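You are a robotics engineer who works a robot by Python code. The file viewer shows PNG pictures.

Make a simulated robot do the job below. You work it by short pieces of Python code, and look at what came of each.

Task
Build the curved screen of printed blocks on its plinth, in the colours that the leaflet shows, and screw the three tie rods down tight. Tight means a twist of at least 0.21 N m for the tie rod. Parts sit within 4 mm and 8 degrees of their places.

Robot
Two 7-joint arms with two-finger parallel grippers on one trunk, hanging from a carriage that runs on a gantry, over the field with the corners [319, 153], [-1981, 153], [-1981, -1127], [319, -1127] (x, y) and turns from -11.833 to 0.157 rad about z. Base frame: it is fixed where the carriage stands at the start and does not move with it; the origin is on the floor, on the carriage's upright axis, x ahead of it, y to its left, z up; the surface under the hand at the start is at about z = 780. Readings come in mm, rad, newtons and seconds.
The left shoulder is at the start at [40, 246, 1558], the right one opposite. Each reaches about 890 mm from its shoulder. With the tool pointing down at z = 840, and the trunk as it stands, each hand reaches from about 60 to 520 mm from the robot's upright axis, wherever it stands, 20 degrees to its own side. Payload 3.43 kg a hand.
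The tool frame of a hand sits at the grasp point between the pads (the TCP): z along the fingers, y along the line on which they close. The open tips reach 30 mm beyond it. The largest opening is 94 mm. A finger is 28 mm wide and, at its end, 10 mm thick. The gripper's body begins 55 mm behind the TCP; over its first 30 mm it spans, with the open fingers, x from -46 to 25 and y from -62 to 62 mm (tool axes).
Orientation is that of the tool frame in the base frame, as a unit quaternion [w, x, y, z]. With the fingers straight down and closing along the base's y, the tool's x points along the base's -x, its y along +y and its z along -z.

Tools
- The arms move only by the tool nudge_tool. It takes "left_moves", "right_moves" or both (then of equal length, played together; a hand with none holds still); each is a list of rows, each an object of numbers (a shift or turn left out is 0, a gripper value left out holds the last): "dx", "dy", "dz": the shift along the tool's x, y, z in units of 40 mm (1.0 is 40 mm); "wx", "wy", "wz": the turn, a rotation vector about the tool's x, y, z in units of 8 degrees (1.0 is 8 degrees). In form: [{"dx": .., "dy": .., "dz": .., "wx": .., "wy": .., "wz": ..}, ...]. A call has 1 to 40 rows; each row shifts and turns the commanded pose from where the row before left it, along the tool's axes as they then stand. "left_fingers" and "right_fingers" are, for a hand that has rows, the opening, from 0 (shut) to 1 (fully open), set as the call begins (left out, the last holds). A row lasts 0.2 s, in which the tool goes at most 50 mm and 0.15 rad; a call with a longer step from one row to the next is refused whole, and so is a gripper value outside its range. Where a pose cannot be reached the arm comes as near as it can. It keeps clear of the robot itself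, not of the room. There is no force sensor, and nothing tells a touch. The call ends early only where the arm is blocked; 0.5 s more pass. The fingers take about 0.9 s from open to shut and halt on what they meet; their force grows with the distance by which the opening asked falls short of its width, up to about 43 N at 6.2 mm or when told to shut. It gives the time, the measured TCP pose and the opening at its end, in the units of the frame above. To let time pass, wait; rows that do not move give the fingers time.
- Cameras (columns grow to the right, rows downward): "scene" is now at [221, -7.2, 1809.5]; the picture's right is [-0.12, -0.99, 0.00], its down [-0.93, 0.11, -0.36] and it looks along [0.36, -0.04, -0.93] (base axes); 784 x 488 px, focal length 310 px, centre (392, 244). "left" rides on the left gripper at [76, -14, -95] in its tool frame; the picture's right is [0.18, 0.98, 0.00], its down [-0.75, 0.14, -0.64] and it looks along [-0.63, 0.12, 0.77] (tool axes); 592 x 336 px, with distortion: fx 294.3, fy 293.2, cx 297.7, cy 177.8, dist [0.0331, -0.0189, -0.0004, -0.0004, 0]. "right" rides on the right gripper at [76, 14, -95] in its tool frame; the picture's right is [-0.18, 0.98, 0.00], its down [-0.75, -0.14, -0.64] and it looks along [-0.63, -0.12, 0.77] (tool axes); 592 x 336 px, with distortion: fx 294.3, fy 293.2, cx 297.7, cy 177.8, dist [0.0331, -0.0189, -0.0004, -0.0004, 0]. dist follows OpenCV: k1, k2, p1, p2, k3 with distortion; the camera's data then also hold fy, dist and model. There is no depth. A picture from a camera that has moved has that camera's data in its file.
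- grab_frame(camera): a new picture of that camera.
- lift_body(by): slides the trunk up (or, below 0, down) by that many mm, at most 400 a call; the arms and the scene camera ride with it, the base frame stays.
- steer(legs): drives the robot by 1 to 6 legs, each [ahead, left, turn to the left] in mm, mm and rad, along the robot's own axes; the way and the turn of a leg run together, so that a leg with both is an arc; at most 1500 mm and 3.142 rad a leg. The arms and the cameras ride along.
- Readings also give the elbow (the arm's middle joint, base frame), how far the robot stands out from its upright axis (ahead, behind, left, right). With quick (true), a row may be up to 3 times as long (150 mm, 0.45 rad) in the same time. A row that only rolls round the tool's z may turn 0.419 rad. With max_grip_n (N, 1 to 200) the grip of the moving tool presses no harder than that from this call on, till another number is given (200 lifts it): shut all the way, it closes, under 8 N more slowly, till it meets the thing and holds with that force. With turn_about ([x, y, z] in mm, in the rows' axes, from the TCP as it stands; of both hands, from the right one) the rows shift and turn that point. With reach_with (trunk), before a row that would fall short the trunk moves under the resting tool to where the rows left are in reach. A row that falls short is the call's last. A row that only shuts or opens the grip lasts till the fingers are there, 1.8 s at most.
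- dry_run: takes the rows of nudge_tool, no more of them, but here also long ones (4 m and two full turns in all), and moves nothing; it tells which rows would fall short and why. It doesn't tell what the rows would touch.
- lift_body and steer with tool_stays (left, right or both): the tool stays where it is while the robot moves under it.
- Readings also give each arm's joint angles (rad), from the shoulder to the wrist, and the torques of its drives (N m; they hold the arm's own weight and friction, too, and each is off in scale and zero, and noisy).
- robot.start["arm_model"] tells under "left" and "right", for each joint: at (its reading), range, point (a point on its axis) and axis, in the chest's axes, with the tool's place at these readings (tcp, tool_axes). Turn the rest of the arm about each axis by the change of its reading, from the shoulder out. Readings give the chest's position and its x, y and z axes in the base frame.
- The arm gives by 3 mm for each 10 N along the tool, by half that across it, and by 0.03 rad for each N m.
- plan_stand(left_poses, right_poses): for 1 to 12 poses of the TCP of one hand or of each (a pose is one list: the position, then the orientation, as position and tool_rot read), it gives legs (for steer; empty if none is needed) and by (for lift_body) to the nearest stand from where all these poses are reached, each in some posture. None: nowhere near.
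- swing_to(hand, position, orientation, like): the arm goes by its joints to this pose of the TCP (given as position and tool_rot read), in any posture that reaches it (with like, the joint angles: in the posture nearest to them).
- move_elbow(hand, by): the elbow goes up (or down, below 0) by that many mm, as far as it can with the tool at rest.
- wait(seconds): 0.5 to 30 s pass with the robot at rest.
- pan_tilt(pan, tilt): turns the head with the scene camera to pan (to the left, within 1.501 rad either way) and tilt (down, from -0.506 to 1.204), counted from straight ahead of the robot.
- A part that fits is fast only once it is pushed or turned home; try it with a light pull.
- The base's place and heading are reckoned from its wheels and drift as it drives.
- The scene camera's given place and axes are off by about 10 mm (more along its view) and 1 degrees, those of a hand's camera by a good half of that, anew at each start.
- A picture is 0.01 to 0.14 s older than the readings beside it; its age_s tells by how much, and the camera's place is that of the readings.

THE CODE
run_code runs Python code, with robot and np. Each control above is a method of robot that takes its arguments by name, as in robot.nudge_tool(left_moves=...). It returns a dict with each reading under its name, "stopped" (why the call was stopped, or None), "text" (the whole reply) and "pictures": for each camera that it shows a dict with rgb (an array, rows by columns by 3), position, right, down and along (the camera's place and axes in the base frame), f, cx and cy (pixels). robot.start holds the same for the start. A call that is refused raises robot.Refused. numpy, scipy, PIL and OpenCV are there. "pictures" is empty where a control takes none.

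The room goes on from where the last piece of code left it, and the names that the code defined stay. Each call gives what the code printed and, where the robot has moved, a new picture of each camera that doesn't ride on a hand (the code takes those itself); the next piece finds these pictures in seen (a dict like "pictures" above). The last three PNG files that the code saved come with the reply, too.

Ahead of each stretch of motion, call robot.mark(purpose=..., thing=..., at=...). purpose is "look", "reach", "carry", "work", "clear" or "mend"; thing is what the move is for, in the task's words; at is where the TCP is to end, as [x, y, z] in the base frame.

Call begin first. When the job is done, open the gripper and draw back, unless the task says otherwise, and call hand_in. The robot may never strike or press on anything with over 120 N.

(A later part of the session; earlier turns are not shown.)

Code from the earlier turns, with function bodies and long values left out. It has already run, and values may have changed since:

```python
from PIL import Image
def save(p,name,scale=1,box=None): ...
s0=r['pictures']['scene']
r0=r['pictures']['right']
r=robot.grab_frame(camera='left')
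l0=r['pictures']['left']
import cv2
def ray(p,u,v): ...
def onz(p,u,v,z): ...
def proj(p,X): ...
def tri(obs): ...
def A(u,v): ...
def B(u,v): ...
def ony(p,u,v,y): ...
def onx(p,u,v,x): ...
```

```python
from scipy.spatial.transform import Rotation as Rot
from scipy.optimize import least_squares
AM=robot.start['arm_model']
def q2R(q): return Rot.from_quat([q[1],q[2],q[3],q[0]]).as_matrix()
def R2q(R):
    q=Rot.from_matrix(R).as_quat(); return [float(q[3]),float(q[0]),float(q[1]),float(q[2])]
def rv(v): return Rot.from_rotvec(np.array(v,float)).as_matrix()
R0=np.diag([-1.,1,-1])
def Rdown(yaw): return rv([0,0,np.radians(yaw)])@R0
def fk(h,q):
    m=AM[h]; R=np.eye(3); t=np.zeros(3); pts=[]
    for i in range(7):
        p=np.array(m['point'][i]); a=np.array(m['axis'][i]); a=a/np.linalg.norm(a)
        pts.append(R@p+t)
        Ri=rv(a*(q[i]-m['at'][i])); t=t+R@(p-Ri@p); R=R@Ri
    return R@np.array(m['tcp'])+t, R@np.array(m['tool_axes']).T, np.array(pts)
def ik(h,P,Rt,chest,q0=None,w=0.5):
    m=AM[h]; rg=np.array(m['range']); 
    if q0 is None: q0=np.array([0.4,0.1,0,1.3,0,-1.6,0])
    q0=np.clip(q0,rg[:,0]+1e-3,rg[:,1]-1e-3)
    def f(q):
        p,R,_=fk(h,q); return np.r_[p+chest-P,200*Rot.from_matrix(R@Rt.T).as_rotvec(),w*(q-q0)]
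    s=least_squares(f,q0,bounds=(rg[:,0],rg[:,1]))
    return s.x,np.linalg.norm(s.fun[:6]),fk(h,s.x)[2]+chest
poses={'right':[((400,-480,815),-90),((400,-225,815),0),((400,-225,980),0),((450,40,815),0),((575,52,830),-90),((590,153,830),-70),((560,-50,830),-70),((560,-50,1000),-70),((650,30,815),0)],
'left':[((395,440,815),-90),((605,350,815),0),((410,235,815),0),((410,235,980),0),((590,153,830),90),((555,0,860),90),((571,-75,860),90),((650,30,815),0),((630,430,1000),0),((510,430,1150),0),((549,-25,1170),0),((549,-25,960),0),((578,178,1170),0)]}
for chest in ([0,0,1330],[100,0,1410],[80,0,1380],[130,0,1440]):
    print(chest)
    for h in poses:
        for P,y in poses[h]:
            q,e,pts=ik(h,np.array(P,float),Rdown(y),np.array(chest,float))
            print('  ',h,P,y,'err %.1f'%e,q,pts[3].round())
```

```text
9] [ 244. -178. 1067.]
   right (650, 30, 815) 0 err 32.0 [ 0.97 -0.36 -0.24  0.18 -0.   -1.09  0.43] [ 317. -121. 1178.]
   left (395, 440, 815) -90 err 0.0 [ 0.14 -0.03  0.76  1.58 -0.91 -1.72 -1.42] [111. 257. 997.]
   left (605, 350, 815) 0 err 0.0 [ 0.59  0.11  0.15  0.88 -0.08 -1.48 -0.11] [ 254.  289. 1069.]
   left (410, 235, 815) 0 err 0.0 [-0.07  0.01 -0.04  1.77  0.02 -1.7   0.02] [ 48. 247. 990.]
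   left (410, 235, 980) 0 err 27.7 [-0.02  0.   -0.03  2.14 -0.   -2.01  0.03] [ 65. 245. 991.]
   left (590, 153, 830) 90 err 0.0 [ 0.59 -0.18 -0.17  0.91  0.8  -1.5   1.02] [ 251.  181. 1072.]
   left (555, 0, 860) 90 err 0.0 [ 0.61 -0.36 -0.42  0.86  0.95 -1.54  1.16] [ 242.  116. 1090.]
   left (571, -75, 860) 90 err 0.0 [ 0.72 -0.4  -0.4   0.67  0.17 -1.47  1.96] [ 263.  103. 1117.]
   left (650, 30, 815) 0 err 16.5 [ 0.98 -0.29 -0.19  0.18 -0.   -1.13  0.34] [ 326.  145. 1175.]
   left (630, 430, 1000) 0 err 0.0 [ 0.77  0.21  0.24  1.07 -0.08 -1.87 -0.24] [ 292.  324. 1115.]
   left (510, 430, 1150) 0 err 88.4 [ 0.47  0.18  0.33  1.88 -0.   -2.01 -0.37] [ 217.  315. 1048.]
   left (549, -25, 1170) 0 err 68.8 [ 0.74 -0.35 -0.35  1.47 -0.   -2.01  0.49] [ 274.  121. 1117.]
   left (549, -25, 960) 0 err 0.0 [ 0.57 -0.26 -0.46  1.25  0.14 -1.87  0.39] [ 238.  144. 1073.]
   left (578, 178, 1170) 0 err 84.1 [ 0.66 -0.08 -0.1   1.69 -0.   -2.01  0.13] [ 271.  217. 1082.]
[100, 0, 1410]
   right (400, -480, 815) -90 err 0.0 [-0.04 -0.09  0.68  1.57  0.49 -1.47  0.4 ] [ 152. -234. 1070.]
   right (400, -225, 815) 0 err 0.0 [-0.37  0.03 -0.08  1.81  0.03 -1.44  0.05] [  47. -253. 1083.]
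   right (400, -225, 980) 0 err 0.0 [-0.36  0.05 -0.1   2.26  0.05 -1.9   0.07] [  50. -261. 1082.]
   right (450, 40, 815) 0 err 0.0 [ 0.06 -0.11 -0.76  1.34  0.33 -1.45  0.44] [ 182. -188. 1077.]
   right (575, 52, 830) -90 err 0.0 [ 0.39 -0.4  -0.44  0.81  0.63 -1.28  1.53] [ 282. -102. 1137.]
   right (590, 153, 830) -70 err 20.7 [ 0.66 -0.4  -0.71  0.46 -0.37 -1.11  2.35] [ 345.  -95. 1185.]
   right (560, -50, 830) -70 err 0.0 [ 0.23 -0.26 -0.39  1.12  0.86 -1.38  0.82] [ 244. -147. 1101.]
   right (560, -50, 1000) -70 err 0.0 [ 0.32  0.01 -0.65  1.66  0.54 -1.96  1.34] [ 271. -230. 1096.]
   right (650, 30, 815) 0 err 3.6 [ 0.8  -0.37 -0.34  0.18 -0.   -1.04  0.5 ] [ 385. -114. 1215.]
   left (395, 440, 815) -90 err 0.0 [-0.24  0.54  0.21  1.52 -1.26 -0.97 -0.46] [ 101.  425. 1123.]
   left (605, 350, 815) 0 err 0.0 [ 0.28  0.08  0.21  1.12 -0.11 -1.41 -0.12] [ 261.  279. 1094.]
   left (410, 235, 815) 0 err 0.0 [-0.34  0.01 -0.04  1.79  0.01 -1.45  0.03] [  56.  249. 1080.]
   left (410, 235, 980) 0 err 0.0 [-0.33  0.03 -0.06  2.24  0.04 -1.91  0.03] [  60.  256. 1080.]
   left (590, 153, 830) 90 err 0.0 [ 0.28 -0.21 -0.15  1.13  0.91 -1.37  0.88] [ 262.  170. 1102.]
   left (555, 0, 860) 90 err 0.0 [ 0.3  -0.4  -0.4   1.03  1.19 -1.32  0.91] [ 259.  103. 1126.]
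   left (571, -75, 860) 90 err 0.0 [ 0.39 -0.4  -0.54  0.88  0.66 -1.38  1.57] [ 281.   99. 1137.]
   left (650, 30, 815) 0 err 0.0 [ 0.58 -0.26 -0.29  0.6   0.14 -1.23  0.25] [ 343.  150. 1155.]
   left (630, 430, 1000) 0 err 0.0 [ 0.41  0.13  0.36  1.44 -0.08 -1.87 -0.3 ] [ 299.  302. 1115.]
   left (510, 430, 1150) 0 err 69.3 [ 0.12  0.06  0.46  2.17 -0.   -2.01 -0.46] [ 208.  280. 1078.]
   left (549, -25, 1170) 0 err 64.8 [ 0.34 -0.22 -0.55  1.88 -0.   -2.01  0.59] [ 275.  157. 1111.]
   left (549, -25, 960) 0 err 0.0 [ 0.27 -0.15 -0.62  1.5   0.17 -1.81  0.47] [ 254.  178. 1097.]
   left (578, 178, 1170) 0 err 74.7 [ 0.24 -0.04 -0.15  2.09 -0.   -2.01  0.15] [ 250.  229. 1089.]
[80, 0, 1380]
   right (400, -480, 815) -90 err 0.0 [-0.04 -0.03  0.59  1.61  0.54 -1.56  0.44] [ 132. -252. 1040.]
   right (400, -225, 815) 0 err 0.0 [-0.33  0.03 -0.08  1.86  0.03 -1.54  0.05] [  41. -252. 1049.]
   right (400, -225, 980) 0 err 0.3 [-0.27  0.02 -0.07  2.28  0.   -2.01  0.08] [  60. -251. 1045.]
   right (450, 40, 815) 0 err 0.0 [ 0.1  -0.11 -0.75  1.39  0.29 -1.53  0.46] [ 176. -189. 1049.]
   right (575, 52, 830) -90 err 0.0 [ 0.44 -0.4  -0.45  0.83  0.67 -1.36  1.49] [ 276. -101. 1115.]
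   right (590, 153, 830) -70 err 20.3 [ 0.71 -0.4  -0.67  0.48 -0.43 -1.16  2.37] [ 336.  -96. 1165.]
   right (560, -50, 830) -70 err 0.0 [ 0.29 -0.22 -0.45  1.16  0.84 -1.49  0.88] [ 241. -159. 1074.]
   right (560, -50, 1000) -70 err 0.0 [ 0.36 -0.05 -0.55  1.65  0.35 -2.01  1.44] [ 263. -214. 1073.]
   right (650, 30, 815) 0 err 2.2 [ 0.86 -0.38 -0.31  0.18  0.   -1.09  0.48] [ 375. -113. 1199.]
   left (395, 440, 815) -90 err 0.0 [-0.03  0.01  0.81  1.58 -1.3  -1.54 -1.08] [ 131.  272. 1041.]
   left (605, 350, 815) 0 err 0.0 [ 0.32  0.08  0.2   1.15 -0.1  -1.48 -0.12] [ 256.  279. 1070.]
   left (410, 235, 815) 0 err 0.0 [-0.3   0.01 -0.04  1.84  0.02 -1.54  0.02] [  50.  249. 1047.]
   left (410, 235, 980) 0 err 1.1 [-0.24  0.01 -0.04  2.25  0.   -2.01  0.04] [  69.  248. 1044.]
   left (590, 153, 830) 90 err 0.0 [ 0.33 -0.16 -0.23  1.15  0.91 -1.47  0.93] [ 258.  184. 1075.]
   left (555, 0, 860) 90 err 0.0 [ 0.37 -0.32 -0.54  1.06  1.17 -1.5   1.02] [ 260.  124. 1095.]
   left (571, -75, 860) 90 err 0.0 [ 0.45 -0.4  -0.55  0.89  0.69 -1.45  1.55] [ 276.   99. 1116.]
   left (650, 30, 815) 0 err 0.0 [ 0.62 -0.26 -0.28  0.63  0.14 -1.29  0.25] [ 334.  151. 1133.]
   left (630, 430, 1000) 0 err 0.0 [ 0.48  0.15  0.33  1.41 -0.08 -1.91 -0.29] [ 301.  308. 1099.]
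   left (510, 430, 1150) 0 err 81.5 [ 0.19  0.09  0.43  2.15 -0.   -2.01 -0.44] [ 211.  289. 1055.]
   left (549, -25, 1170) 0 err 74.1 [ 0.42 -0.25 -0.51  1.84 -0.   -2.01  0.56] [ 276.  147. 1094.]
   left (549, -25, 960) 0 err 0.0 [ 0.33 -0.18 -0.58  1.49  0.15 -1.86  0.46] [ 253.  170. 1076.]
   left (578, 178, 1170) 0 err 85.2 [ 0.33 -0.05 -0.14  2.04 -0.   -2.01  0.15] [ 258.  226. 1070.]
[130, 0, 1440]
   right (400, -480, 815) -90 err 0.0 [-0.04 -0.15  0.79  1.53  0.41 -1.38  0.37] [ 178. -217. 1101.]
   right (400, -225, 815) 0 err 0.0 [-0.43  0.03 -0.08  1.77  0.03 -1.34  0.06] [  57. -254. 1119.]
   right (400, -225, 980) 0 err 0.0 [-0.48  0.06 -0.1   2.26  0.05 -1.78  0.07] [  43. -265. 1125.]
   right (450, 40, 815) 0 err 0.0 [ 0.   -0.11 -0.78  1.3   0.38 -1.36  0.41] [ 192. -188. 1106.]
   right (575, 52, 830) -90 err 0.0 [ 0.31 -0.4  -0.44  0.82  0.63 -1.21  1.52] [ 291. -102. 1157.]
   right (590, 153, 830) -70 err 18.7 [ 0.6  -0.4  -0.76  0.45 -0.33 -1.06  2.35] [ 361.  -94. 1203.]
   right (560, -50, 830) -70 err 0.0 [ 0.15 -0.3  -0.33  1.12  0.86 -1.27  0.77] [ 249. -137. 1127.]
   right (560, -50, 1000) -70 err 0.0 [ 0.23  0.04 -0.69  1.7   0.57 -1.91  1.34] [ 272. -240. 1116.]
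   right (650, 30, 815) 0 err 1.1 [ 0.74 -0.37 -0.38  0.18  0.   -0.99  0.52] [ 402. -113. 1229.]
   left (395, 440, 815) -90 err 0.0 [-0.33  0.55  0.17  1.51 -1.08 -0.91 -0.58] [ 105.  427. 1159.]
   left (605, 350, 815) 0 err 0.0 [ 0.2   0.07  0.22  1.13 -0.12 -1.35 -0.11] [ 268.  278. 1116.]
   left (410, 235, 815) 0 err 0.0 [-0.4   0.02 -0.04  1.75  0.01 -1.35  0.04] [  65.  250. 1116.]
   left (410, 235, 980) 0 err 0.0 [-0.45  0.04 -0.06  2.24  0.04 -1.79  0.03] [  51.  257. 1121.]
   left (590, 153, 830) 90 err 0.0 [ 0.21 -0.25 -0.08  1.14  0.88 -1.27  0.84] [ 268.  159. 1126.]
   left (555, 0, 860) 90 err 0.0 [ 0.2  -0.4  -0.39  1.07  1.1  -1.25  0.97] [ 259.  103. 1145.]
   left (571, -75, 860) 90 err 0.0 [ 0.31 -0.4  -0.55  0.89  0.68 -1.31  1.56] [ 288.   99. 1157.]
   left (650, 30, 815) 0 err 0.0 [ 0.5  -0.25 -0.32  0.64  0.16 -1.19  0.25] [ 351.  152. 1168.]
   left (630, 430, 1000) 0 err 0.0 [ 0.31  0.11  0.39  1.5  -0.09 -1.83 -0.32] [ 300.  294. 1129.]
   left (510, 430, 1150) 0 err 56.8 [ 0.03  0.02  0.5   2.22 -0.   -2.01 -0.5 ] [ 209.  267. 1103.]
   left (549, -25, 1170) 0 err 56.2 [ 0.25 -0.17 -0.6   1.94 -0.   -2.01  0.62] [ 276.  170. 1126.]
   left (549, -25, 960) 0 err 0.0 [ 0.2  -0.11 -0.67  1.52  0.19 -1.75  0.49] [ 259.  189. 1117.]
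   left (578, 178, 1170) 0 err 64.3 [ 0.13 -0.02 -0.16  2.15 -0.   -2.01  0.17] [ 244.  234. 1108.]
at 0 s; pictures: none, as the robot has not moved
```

```python
st=robot.start
cmd={h:[np.array(st[h+'_position'],float),R0.copy()] for h in ('left','right')}
cmd['left'][0]=np.array([200.8,492.2,1068.8]); cmd['right'][0]=np.array([541.4,-125.0,1062.0])
LOG=[]; PICS=[]; last=st
def path(P0,Ra,wps,vmax=45,wmax=0.14,blend=40,vend=None):
    # wps: list of (P,R or None); returns poses, one per row
    Ps=[np.array(P0,float)]; Rs=[Ra]
    for P,R in wps: Ps.append(np.array(P,float)); Rs.append(Rs[-1] if R is None else R)
    # dense polyline in (pos, rotvec rel. start), corners rounded
    V=[np.zeros(3)]
    for i in range(1,len(Rs)): V.append(V[-1]+Rot.from_matrix(Rs[i]@Rs[i-1].T).as_rotvec())
    k=vmax/wmax
    X=[np.r_[p,k*Rot.from_matrix(R@Ra.T).as_rotvec()] if np.linalg.norm(v)<3.0 else np.r_[p,k*v] for p,v,R in zip(Ps,V,Rs)]
    D=[X[0]]
    for i in range(1,len(X)-1):
        a=X[i-1]-X[i]; b=X[i+1]-X[i]
        la=max(np.linalg.norm(a[:3]),1e-6); lb=max(np.linalg.norm(b[:3]),1e-6)
        bl=blend[i-1] if hasattr(blend,'__len__') else blend
        p0=X[i]+a*min(0.5,bl/la); p2=X[i]+b*min(0.5,bl/lb)
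        for t in np.linspace(0,1,21): D.append((1-t)**2*p0+2*t*(1-t)*X[i]+t*t*p2)
    D.append(X[-1]); D=np.array(D)
    d=np.diff(D,axis=0); s=np.r_[0,np.cumsum(np.maximum(np.linalg.norm(d[:,:3],axis=1),np.linalg.norm(d[:,3:],axis=1))+1e-9)]
    L=s[-1]
    n=1
    while True:
        w=np.ones(n)
        if n>=3: w[0]=0.55; w[-1]=0.4
        if n>=5: w[-2]=0.75; w[-1]=0.3
        if L/w.sum()<=vmax: break
        n+=1
    ss=np.cumsum(w)/w.sum()*L
    out=[]
    for si in ss:
        x=np.array([np.interp(si,s,D[:,j]) for j in range(6)])
        out.append((x[:3],rv(x[3:]/k)@Ra))
    out[-1]=(Ps[-1],Rs[-1])
    return out
def torows(P,R,poses):
    rows=[]
    for P2,R2 in poses:
        d=R.T@(P2-P)/40; w=Rot.from_matrix(R.T@R2).as_rotvec()/np.radians(8)
        rows.append(dict(zip(['dx','dy','dz','wx','wy','wz'],[round(float(x),5) for x in np.r_[d,w]]))); P,R=P2,R2
    return rows
def yawof(R): return np.degrees(np.arctan2(-R[1,0],-R[0,0]))
def report(r,hs=('left','right')):
    for h in hs:
        P=np.array(r[h+'_position']); R=q2R(r[h+'_tool_rot'])
        print(h,'pos',P,'d',P-cmd[h][0],'drot(deg)',np.degrees(Rot.from_matrix(R@cmd[h][1].T).as_rotvec()),'yaw %.1f'%yawof(R),'w',r[h+'_width'],'elb',r[h+'_elbow'],'q',r[h+'_joint angles'])
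    print(' t',r['clock'],'chest',r['chest position'],'stopped',r['stopped'])
def play(poses,fingers={},quiet=False,**kw):
    global last
    n=max(len(p) for p in poses.values()); args={}
    for h,p in poses.items():
        p=list(p)+[p[-1]]*(n-len(p))
        args[h+'_moves']=torows(cmd[h][0],cmd[h][1],p)
        if h in fingers and fingers[h] is not None: args[h+'_fingers']=float(np.clip(fingers[h]/94.,0,1))
    r=robot.nudge_tool(**args,**kw); last=r
    for h,p in poses.items(): cmd[h]=[p[-1][0].copy(),p[-1][1].copy()]
    LOG.append((r,{h:(cmd[h][0].copy(),cmd[h][1].copy()) for h in cmd}))
    if not quiet or r['stopped']: report(r,poses.keys())
    if r['stopped']: print(r['text'])
    return r
def plan(h,wps,**kw): return path(cmd[h][0],cmd[h][1],wps,**kw)
def go(h,wps,fingers=None,extra={},quiet=False,**kw): return play({h:plan(h,wps,**kw)},{h:fingers},quiet=quiet,**extra)
def snap(h):
    r=robot.grab_frame(camera=h); p=dict(r['pictures'][h]); p['hand']=h; p['r']={k:v for k,v in r.items() if k not in('pictures',)}
    if h in cmd: p['cmd']=(cmd[h][0].copy(),cmd[h][1].copy())
    p['id']=len(PICS); PICS.append(p); return p
def show(p,name,scale=2.5): save(np.ascontiguousarray(p['rgb'][::-1,::-1]),name,scale)
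pl=plan('left',[((225,385,1078),None),((400,320,1075),None)],blend=70)
pr=plan('right',[((390,-240,1062),None)],vmax=30)
print(len(pl),len(pr))
d=robot.dry_run(left_moves=torows(*cmd['left'],pl)); print(d['text'])
d=robot.dry_run(right_moves=torows(*cmd['right'],pr)); print(d['text'])
robot.mark(purpose='reach',thing='first terracotta and white blocks',at=[390,-240,1062])
r=play({'left':pl,'right':pr})
print(r['text']); print(r['pictures'].keys())
p=snap('right'); show(p,'a.png'); p=snap('left'); show(p,'b.png')
```

```text
8 8
left hand would fall short: row 6, 7, 8 (row 6: the arm would meet the robot's body; short by 31.0 mm and 0.0 rad; another posture of the arm reaches the last pose; with reach_with the robot looks for a place from which the rows are in reach)
every row is in reach
left pos [ 321.5  349.9 1079. ] d [-78.5  29.9   4. ] drot(deg) [ 0.   -0.11  0.  ] yaw -0.0 w 93.9 elb [-23.7, 279.8, 1224.4] q [-0.279, 0.086, 0.127, 2.037, 0.539, -1.799, -0.628]
right pos [ 415.9 -221.  1063.8] d [25.9 19.   1.8] drot(deg) [ 0.11 -0.11  0.11] yaw 0.1 w 93.9 elb [54.7, -240.1, 1218.2] q [-0.049, -0.014, -0.035, 1.799, -0.086, -1.749, 0.117]
 t 1.7 chest [0.6, 0.3, 1557.5] stopped None
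clock: 1.7
left_position: [321.5, 349.9, 1079.0]
left_tool_rot: [0.001, 0.0, 1.0, 0.0]
left_width: 93.9
left_joint angles: [-0.279, 0.086, 0.127, 2.037, 0.539, -1.799, -0.628]
left_joint torques: [4.69, 2.75, 0.82, 8.07, 0.05, 0.04, -0.07]
left_elbow: [-23.7, 279.8, 1224.4]
left hand out of reach, approached as far as the arm can: row 6 (row 6: the arm would meet the robot's body; short by 40.0 mm and 0.0 rad)
right_position: [415.9, -221.0, 1063.8]
right_tool_rot: [0.001, -0.001, 1.0, 0.001]
right_width: 93.9
right_joint angles: [-0.049, -0.014, -0.035, 1.799, -0.086, -1.749, 0.117]
right_joint torques: [8.09, 0.49, 0.45, 9.49, 0.06, -0.16, 0.11]
right_elbow: [54.7, -240.1, 1218.2]
left joints allow a turn about the tool's z of: [2.793, 0.0]
right joints allow a turn about the tool's z of: [3.665, -0.349]
trunk travel left (down, up): [-711.0, 70.0]
robot x, y, heading: [-2.6, 2.5, -0.002]
stands out: [462.0, 94.0, 411.0, 304.0]
chest position: [0.6, 0.3, 1557.5]
chest axes: [[1.0, 0.0001, 0.0003], [-0.0001, 1.0, 0.0], [-0.0003, 0.0, 1.0]]
head pan, tilt: [-0.117, 1.201]
dict_keys([])
at 2 s; pictures: scene, a.png, b.png
```

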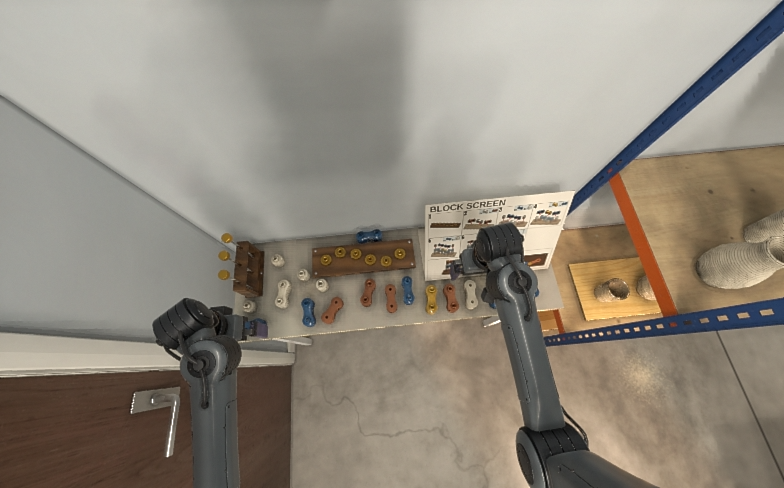

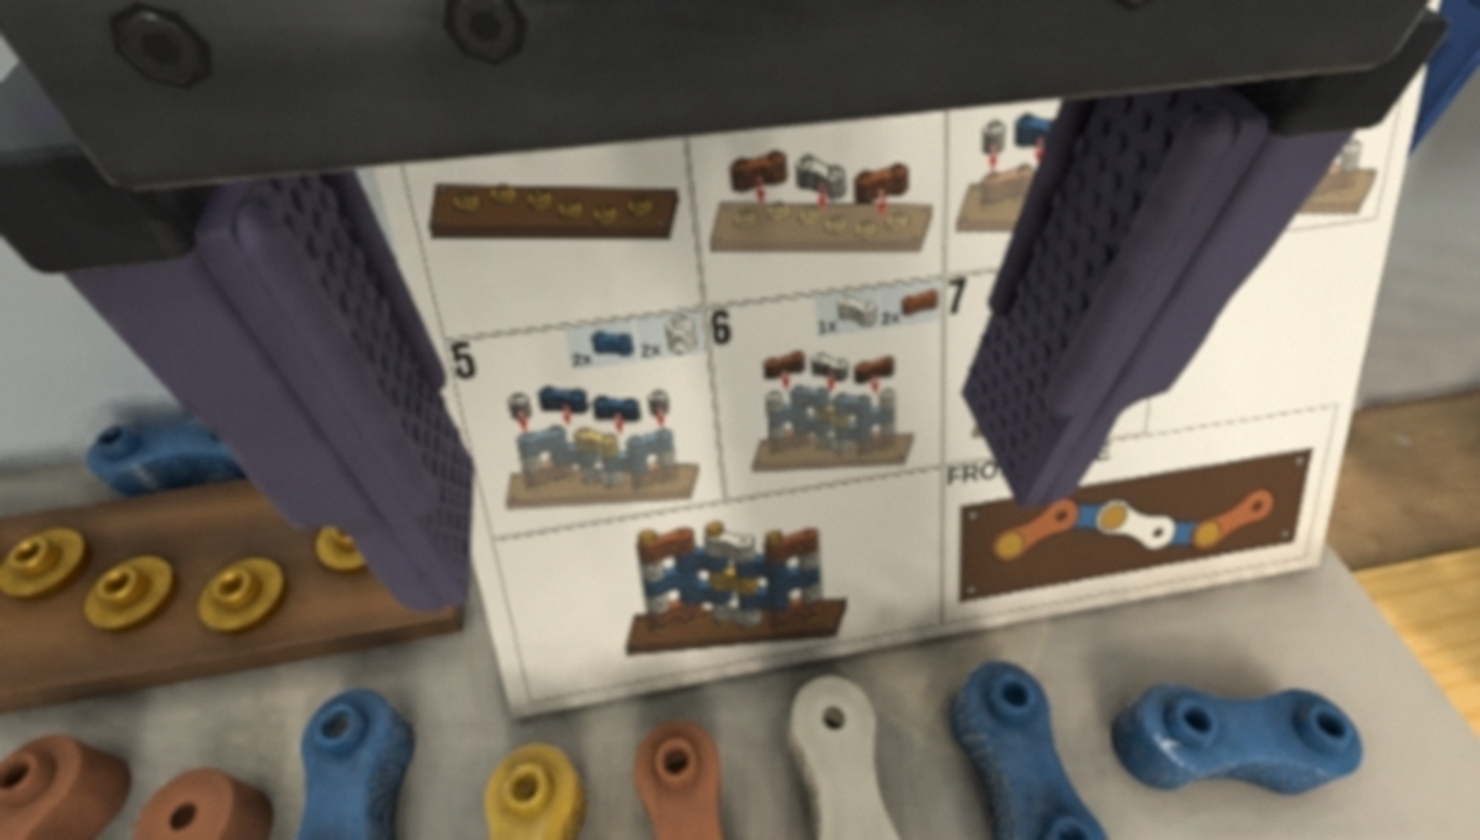

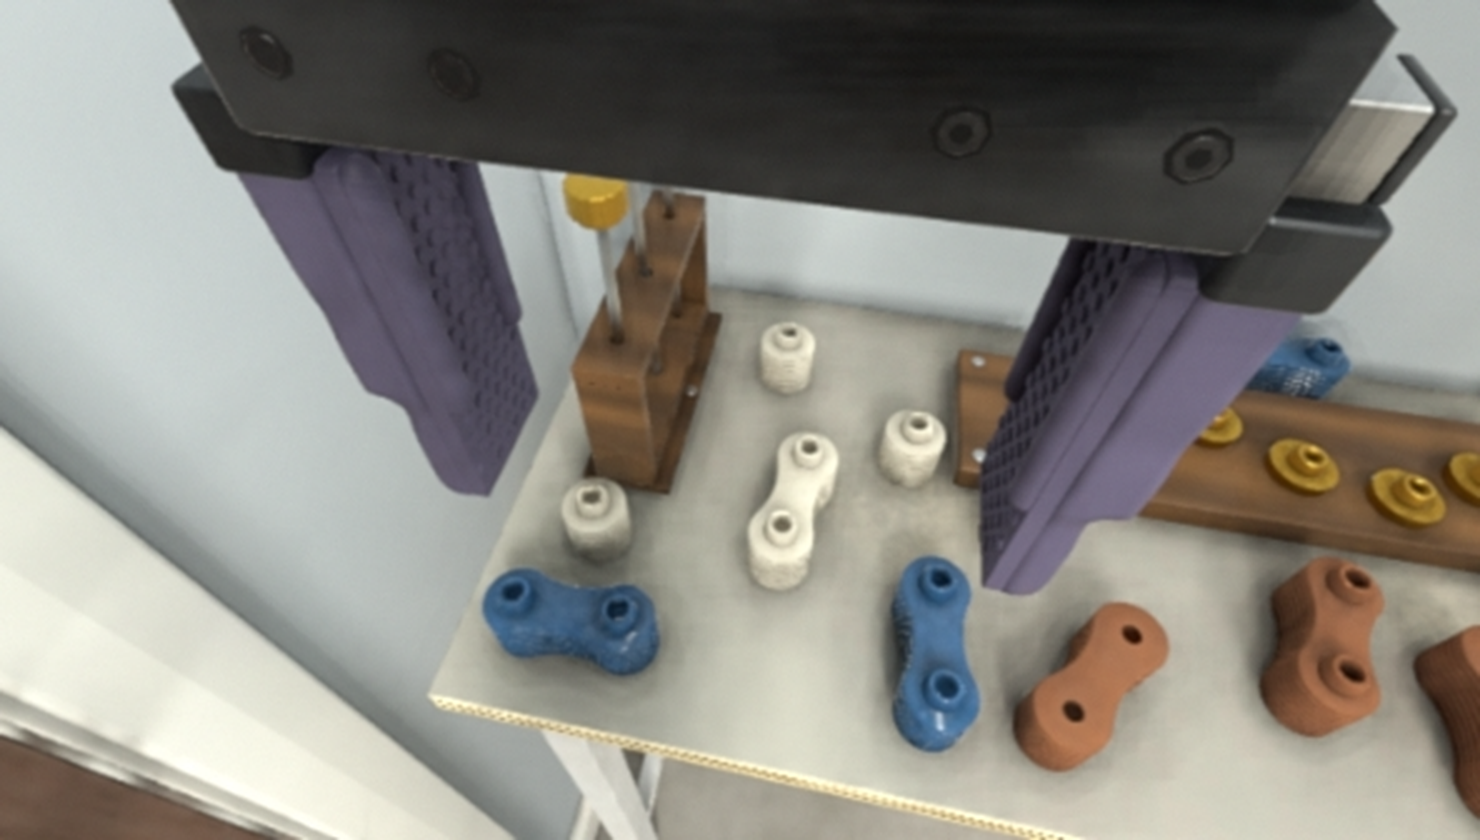

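```python
print(pl[4][0],pl[5][0],pr[5][0])
save(seen['scene'],'c.png',8,(420,180,590,290))
robot.mark(purpose='reach',thing='first terracotta and white blocks',at=[416,-221,955])
r=robot.steer(legs=[[155,0,0]],tool_stays='right'); print(r['text'])
```

```text
[ 316.42  351.04 1076.43] [ 357.19  335.9  1075.73] [ 414.09 -221.7  1062.  ]
clock: 5.4
left_position: [473.0, 351.0, 1078.2]
left_tool_rot: [0.0, -0.002, 1.0, -0.001]
left_width: 93.9
left_joint angles: [-0.281, 0.086, 0.129, 2.037, 0.539, -1.799, -0.63]
left_joint torques: [4.69, 3.13, 0.46, 8.2, -0.02, 0.08, -0.09]
left_elbow: [130.7, 279.8, 1226.9]
right_position: [414.4, -221.0, 1062.5]
right_tool_rot: [0.0, -0.002, 1.0, 0.0]
right_width: 93.9
right_joint angles: [-0.517, 0.03, -0.068, 2.187, -0.082, -1.669, 0.155]
right_joint torques: [-0.46, -0.42, 1.4, 9.18, 0.14, 0.03, 0.05]
right_elbow: [54.8, -253.0, 1249.3]
trunk travel left (down, up): [-711.0, 70.0]
robot x, y, heading: [157.8, 1.1, 0.008]
stands out: [374.0, 165.0, 412.0, 308.0]
chest position: [154.4, 0.5, 1557.6]
chest axes: [[1.0, 0.003, -0.0003], [-0.003, 1.0, 0.0], [0.0003, 0.0, 1.0]]
head pan, tilt: [-0.117, 1.201]
at 5 s; pictures: scene, c.png
```

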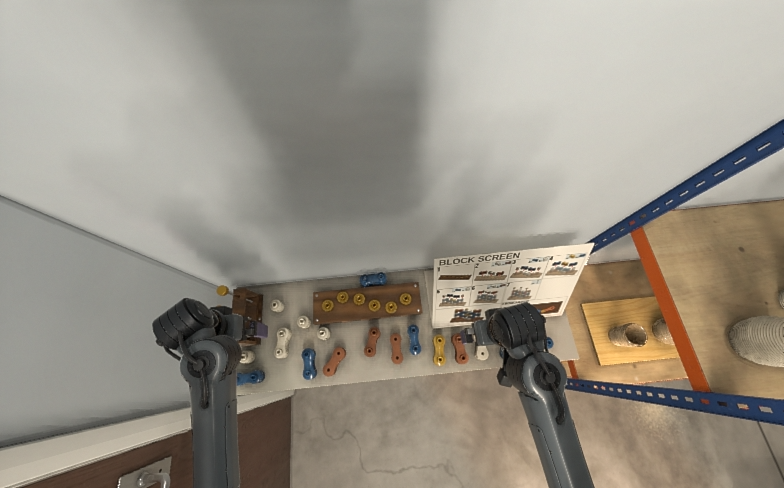

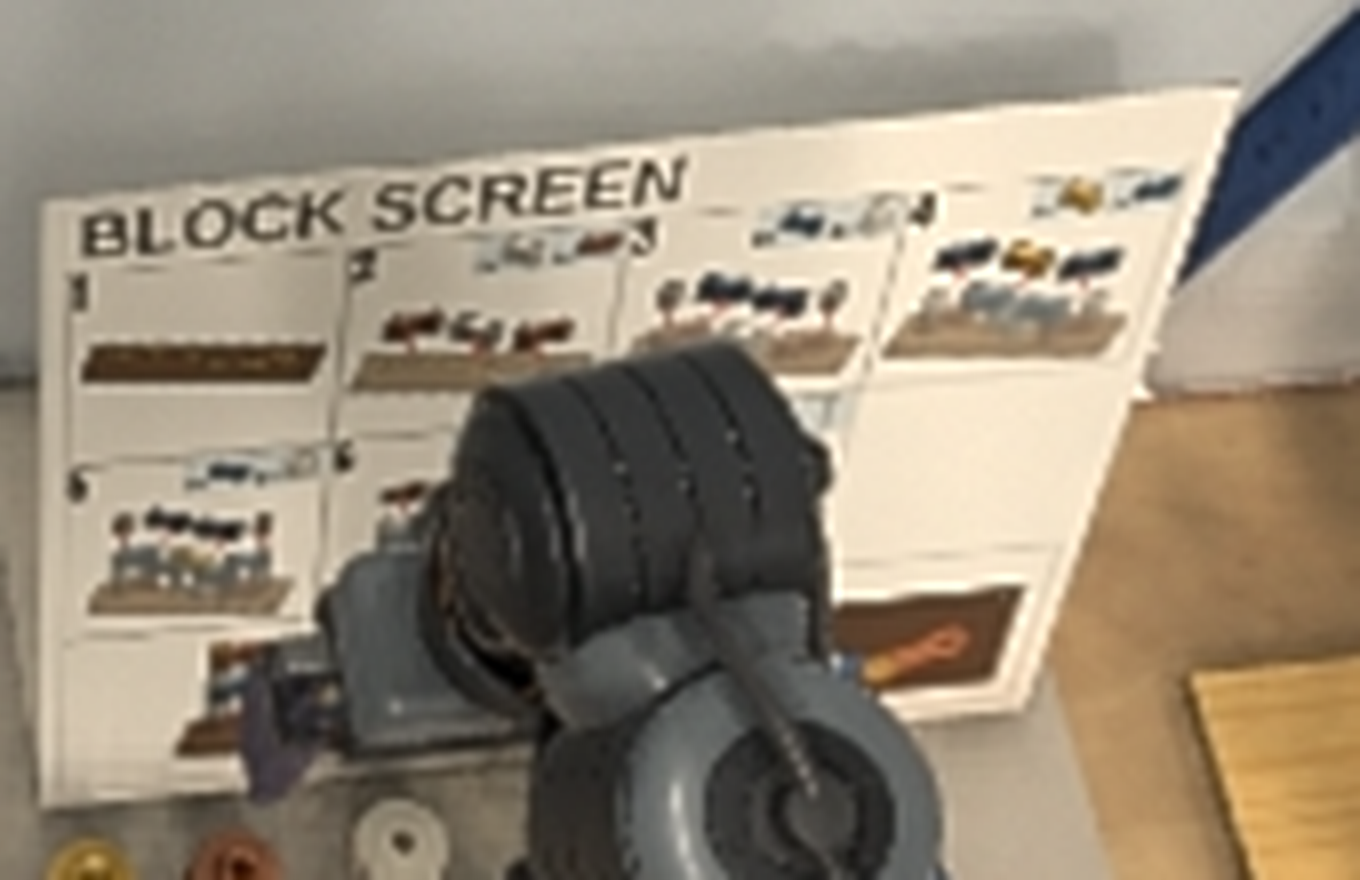

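```python
def sync(r,hs=('left','right'),keepR=False):
    for h in hs:
        cmd[h][0]=np.array(r[h+'_position'],float)
        if not keepR: cmd[h][1]=q2R(r[h+'_tool_rot'])
sync(r)
pL1=snap('left'); pR1=snap('right'); sc1=snap('scene')
r=robot.lift_body(by=-110,tool_stays='left'); print(r['text']); last=r
sync(r)
pL2=snap('left'); pR2=snap('right'); sc2=snap('scene')
show(pL2,'a.png'); show(pR2,'b.png'); save(sc2,'c.png',3.5,(190,230,620,430))
```

```text
clock: 6.0
left_position: [473.4, 351.0, 1078.3]
left_tool_rot: [0.0, -0.002, 1.0, -0.001]
left_width: 93.9
left_joint angles: [-0.281, 0.086, 0.129, 2.037, 0.539, -1.799, -0.63]
left_joint torques: [4.69, 3.15, 0.56, 8.01, -0.02, 0.03, -0.07]
left_elbow: [130.7, 279.8, 1226.9]
left hand out of reach, approached as far as the arm can: row 1
right_position: [415.2, -219.6, 1061.1]
right_tool_rot: [0.0, -0.002, 1.0, 0.0]
right_width: 93.9
right_joint angles: [-0.517, 0.03, -0.068, 2.183, -0.082, -1.665, 0.155]
right_joint torques: [-0.33, 0.09, 0.73, 9.41, 0.1, 0.03, 0.18]
right_elbow: [57.3, -253.9, 1250.6]
trunk travel left (down, up): [-710.0, 71.0]
robot x, y, heading: [157.9, 1.1, 0.008]
stands out: [374.0, 165.0, 412.0, 308.0]
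chest position: [154.6, 0.5, 1557.6]
chest axes: [[1.0, 0.003, 0.0], [-0.003, 1.0, 0.0], [0.0, 0.0, 1.0]]
head pan, tilt: [-0.117, 1.201]
at 6 s; pictures: scene, a.png, b.png, c.png
```

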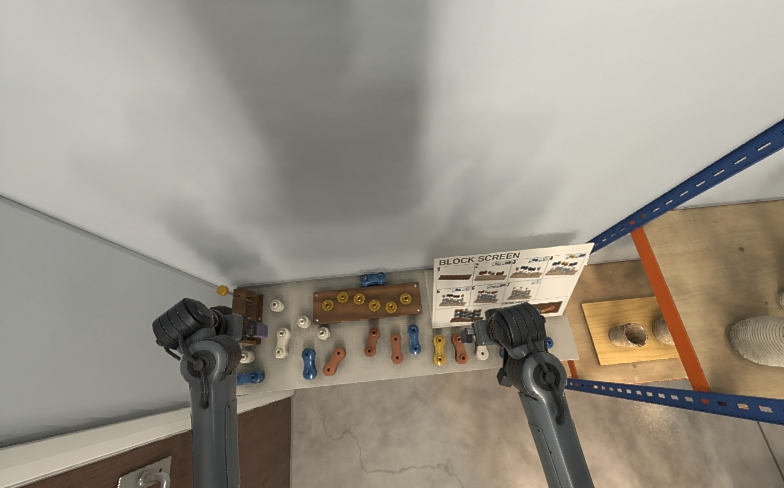

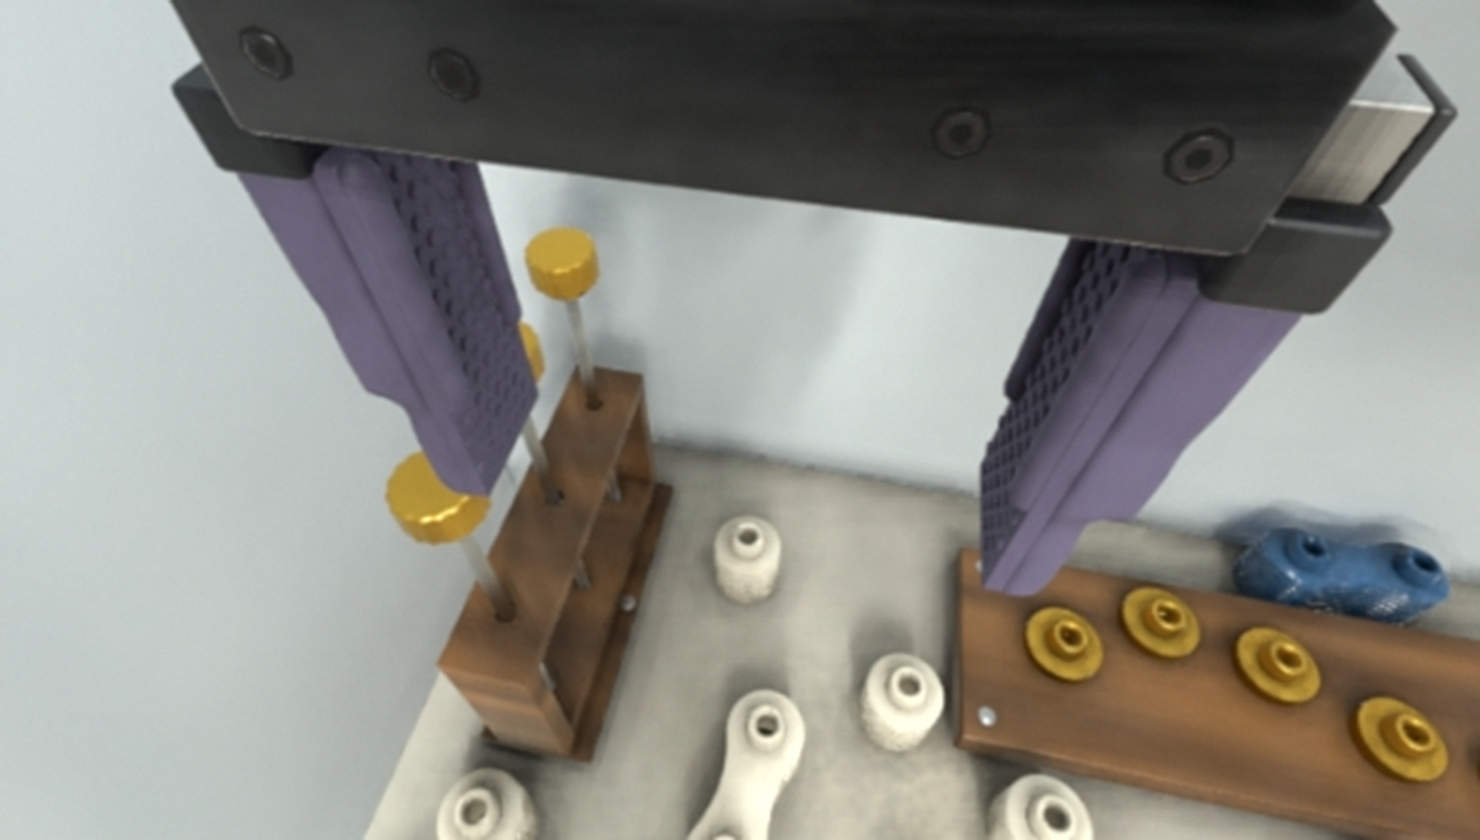

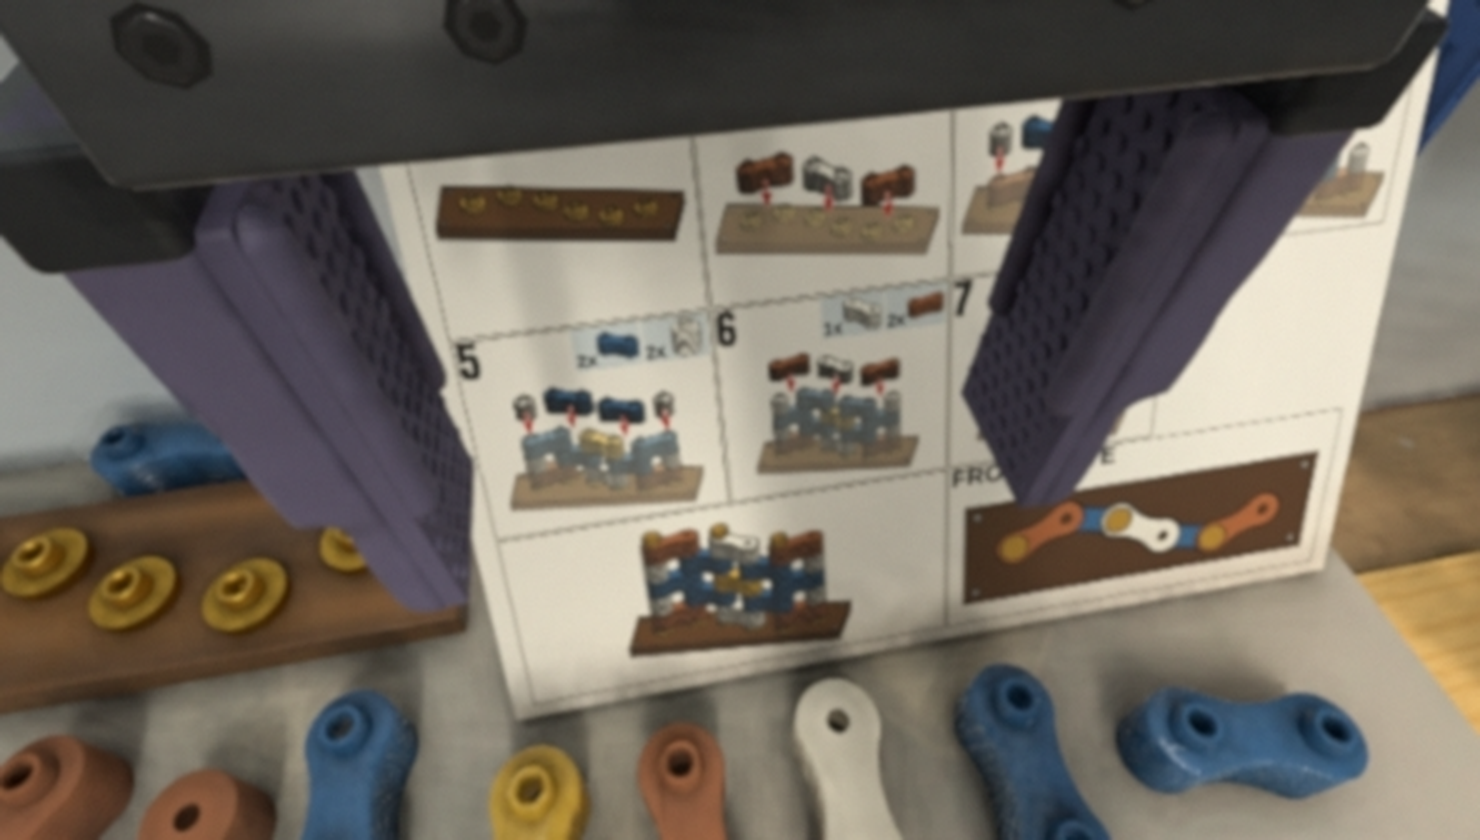

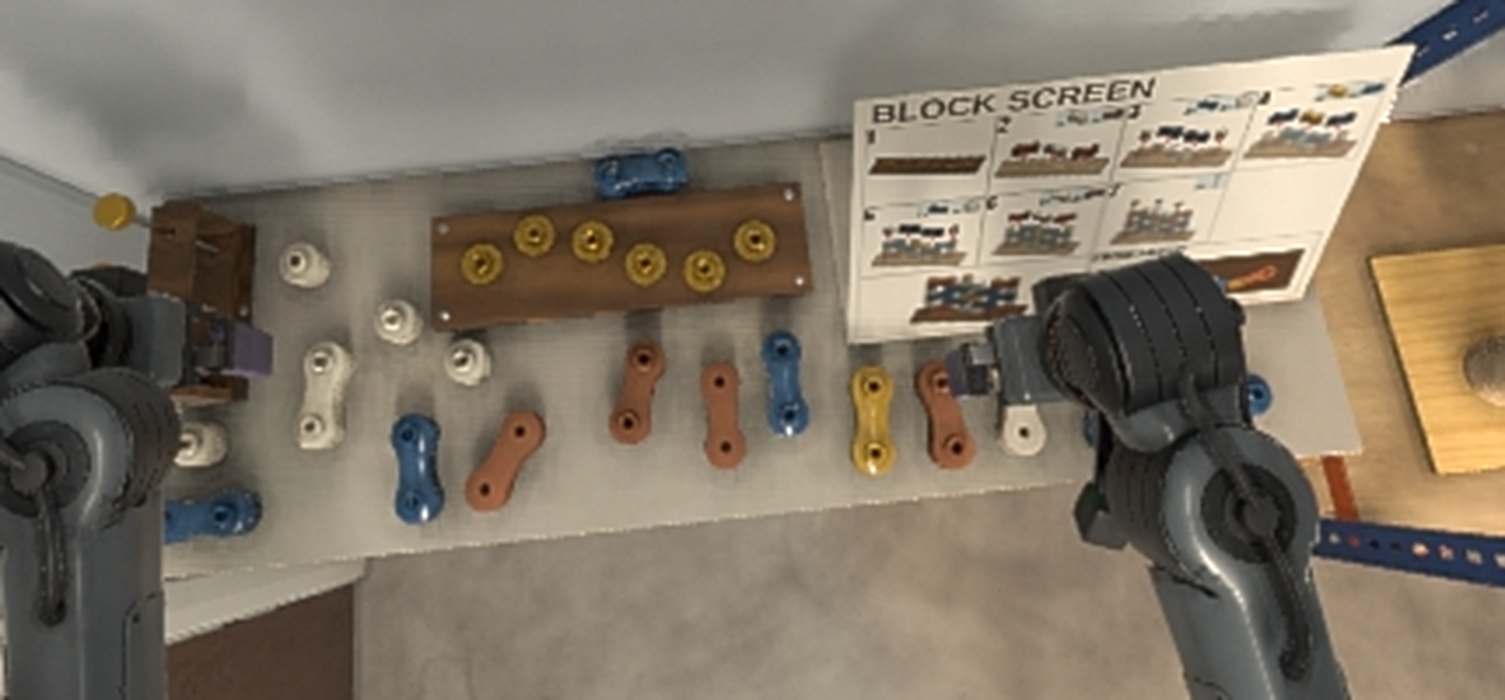

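```python
def U(u,v,s=2.5): return (591-((u+.5)/s-.5),335-((v+.5)/s-.5))   # from upright, enlarged view to raw pixels
pa=PICS[1]; pb=pL1
for n,a,b in [('single far',(789,331),(748,537)),('single mid',(918,423),(909,684)),('single left',(591,497),(474,811)),('white far',(809,447),(767,724)),('s3',(1311,456),(1287,659)),('s4',(1419,487),(1416,733)),('screw FL',(979,456),(987,716)),
  ('rack screw',(692,391),(628,603)),('hole near',(617,338),(505,613)),('hole mid',(645,271),(553,497)),('hole far',(669,212),(595,403)),('head near',(596,187),(436,487)),('blue behind R',(1327,349),(1421,562)),('plinth FL top',(958,472),(960,731)),('plinth BL top',(961,351),(961,549)),('rack base FR',(668,491),(591,760)),('rack top FL',(574,371),(440,662)),('rack top BR',(704,198),(642,375))]:
    print(n,*tri([(pa,*U(*a)),(pb,*U(*b))]))
print('head far',*tri([(pb,*U(562,249)),(s0,*A(87,273))]))
print('table back',onz(pb,*U(700,447),780),onz(pb,*U(950,492),780),onz(pb,*U(1200,534),780))
print('heads on z', [onz(s0,*A(*uv),975) for uv in [(87,273),(76,344),(74,420)]])
print('wall corner',onz(pb,*U(510,470),780), onz(pa,*U(575,330),780),onz(pa,*U(545,180),780),onz(l0,*B(578,505),780))
for p,u,v in [(pa,*U(575,330)),(pa,*U(545,180)),(l0,*B(578,505)),(s0,*B(300,393))]:
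    print([onx(p,u,v,x)[1].round() for x in (680,700,720,740)])
```

```text
single far [579.62 361.04 838.3 ] [array([0.7, 0.1]), array([-0.8, -0.2])]
single mid [523.08 277.51 833.72] [array([0.8, 0. ]), array([-1. , -0.2])]
single left [439.25 448.07 834.92] [array([0.7, 0.2]), array([-0.9, -0.3])]
white far [493.95 337.45 834.26] [array([0.7, 0.1]), array([-0.9, -0.2])]
s3 [599.36  37.1  764.95] [array([18.9,  2.4]), array([-22.9,  -6.2])]
s4 [558.53   6.28 795.3 ] [array([21.5,  1.7]), array([-26.6,  -6.5])]
screw FL [524.54 237.07 809.07] [array([ 0.9, -0. ]), array([-1.1, -0.2])]
rack screw [549.1  419.37 801.64] [array([0.8, 0.2]), array([-0.9, -0.3])]
hole near [495.71 441.89 901.12] [array([0.5, 0.2]), array([-0.7, -0.2])]
hole mid [547.77 441.1  902.42] [array([0.6, 0.3]), array([-0.8, -0.3])]
hole far [599.37 439.28 904.86] [array([0.2, 0.1]), array([-0.2, -0.1])]
head near [493.84 438.75 993.48] [array([0.7, 0.4]), array([-1.1, -0.5])]
blue behind R [639.52  21.61 824.54] [array([ 1.1, -0.3]), array([-1.3,  0.1])]
plinth FL top [519.31 246.66 796.9 ] [array([0.9, 0. ]), array([-1.1, -0.2])]
plinth BL top [610.65 247.43 809.21] [array([ 1.2, -0. ]), array([-1.4, -0.1])]
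rack base FR [473.82 416.67 796.12] [array([0.4, 0.1]), array([-0.5, -0.1])]
rack top FL [475.45 460.02 894.65] [array([1.1, 0.5]), array([-1.6, -0.5])]
rack top BR [625.44 423.98 898.87] [array([0.4, 0.1]), array([-0.5, -0.2])]
head far [619.18 440.4  976.05] [array([-8.3, -3.4]), array([-3.4,  0.1])]
table back [670.97 409.58 780.  ] [666.58 248.86 780.  ] [664.99 103.91 780.  ]
heads on z [array([618.65, 431.04, 975.  ]), array([564.1 , 434.72, 975.  ]), array([507.51, 431.73, 975.  ])]
wall corner [630.6  524.78 780.  ] [608.83 522.28 780.  ] [789.18 610.96 780.  ] [651.54 556.01 780.  ]
[np.float64(559.0), np.float64(570.0), np.float64(580.0), np.float64(591.0)]
[np.float64(555.0), np.float64(565.0), np.float64(576.0), np.float64(586.0)]
[np.float64(560.0), np.float64(563.0), np.float64(566.0), np.float64(569.0)]
[np.float64(547.0), np.float64(571.0), np.float64(595.0), np.float64(619.0)]
at 6 s; pictures: none, as the robot has not moved
```

```python
def check(poses):
    ok=True
    for h,p in poses.items():
        t=robot.dry_run(**{h+'_moves':torows(*cmd[h],p)})['text']
        if 'every row is in reach' not in t: print(h,t); ok=False
    return ok
_play=play
def play(poses,fingers={},quiet=False,force=False,**kw):
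    if not force and not check(poses): raise RuntimeError('dry run short; nothing moved')
    return _play(poses,fingers,quiet,**kw)
cmd['left']=[np.array([473.0,351.0,1078.2]),q2R([0.0,-0.002,1.0,-0.001])]
cmd['right']=[np.array([414.8,-220.4,1061.8]),q2R([0.0,-0.002,1.0,0.0])]
robot.mark(purpose='reach',thing='first terracotta and white blocks',at=[385,-215,940])
r=play({'left':plan('left',[((430,335,1055),R0)]),'right':plan('right',[((385,-215,1050),R0)])})
pL3=snap('left'); pR3=snap('right')
r=robot.lift_body(by=-110); print(r['text']); last=r
dz=r['chest position'][2]-LOG[-1][0]['chest position'][2]
for h in cmd: cmd[h][0][2]+=dz
report(r)
pL4=snap('left'); pR4=snap('right'); sc3=snap('scene')
show(pL4,'a.png'); show(pR4,'b.png')
```

```text
left pos [ 429.5  335.  1054. ] d [-0.5  0.  -1. ] drot(deg) [-0.11  0.    0.23] yaw 0.2 w 93.9 elb [85.0, 255.8, 1237.2] q [-0.415, 0.016, 0.122, 2.087, 0.552, -1.695, -0.653]
right pos [ 386.3 -215.6 1049.1] d [ 1.3 -0.6 -0.9] drot(deg) [0.   0.   0.23] yaw 0.2 w 93.9 elb [27.6, -268.5, 1263.3] q [-0.606, 0.068, -0.101, 2.204, -0.079, -1.593, 0.201]
 t 6.9 chest [154.6, 0.5, 1557.6] stopped None
clock: 8.8
left_position: [430.6, 333.1, 944.6]
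left_tool_rot: [0.0, -0.002, 1.0, -0.001]
left_width: 93.9
left_joint angles: [-0.414, 0.023, 0.117, 2.087, 0.564, -1.698, -0.66]
left_joint torques: [2.56, 1.66, 0.67, 7.76, -0.06, 0.07, -0.07]
left_elbow: [86.7, 256.6, 1125.5]
right_position: [385.1, -216.6, 938.8]
right_tool_rot: [0.0, -0.002, 1.0, 0.0]
right_width: 93.9
right_joint angles: [-0.606, 0.065, -0.096, 2.204, -0.087, -1.595, 0.202]
right_joint torques: [-0.64, 0.17, 0.28, 8.78, -0.08, 0.09, 0.09]
right_elbow: [25.0, -264.8, 1150.3]
trunk travel left (down, up): [-600.0, 181.0]
robot x, y, heading: [157.9, 1.1, 0.008]
stands out: [331.0, 195.0, 395.0, 319.0]
chest position: [154.0, 0.1, 1446.8]
chest axes: [[1.0, 0.003, 0.0001], [-0.003, 1.0, -0.0001], [-0.0001, 0.0001, 1.0]]
head pan, tilt: [-0.117, 1.201]
left pos [430.6 333.1 944.6] d [ 0.6 -1.9  0.4] drot(deg) [-0.11  0.    0.23] yaw 0.2 w 93.9 elb [86.7, 256.6, 1125.5] q [-0.414, 0.023, 0.117, 2.087, 0.564, -1.698, -0.66]
right pos [ 385.1 -216.6  938.8] d [ 0.1 -1.6 -0.4] drot(deg) [0.   0.   0.23] yaw 0.2 w 93.9 elb [25.0, -264.8, 1150.3] q [-0.606, 0.065, -0.096, 2.204, -0.087, -1.595, 0.202]
 t 8.8 chest [154.0, 0.1, 1446.8] stopped None
at 9 s; pictures: scene, a.png, b.png
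```

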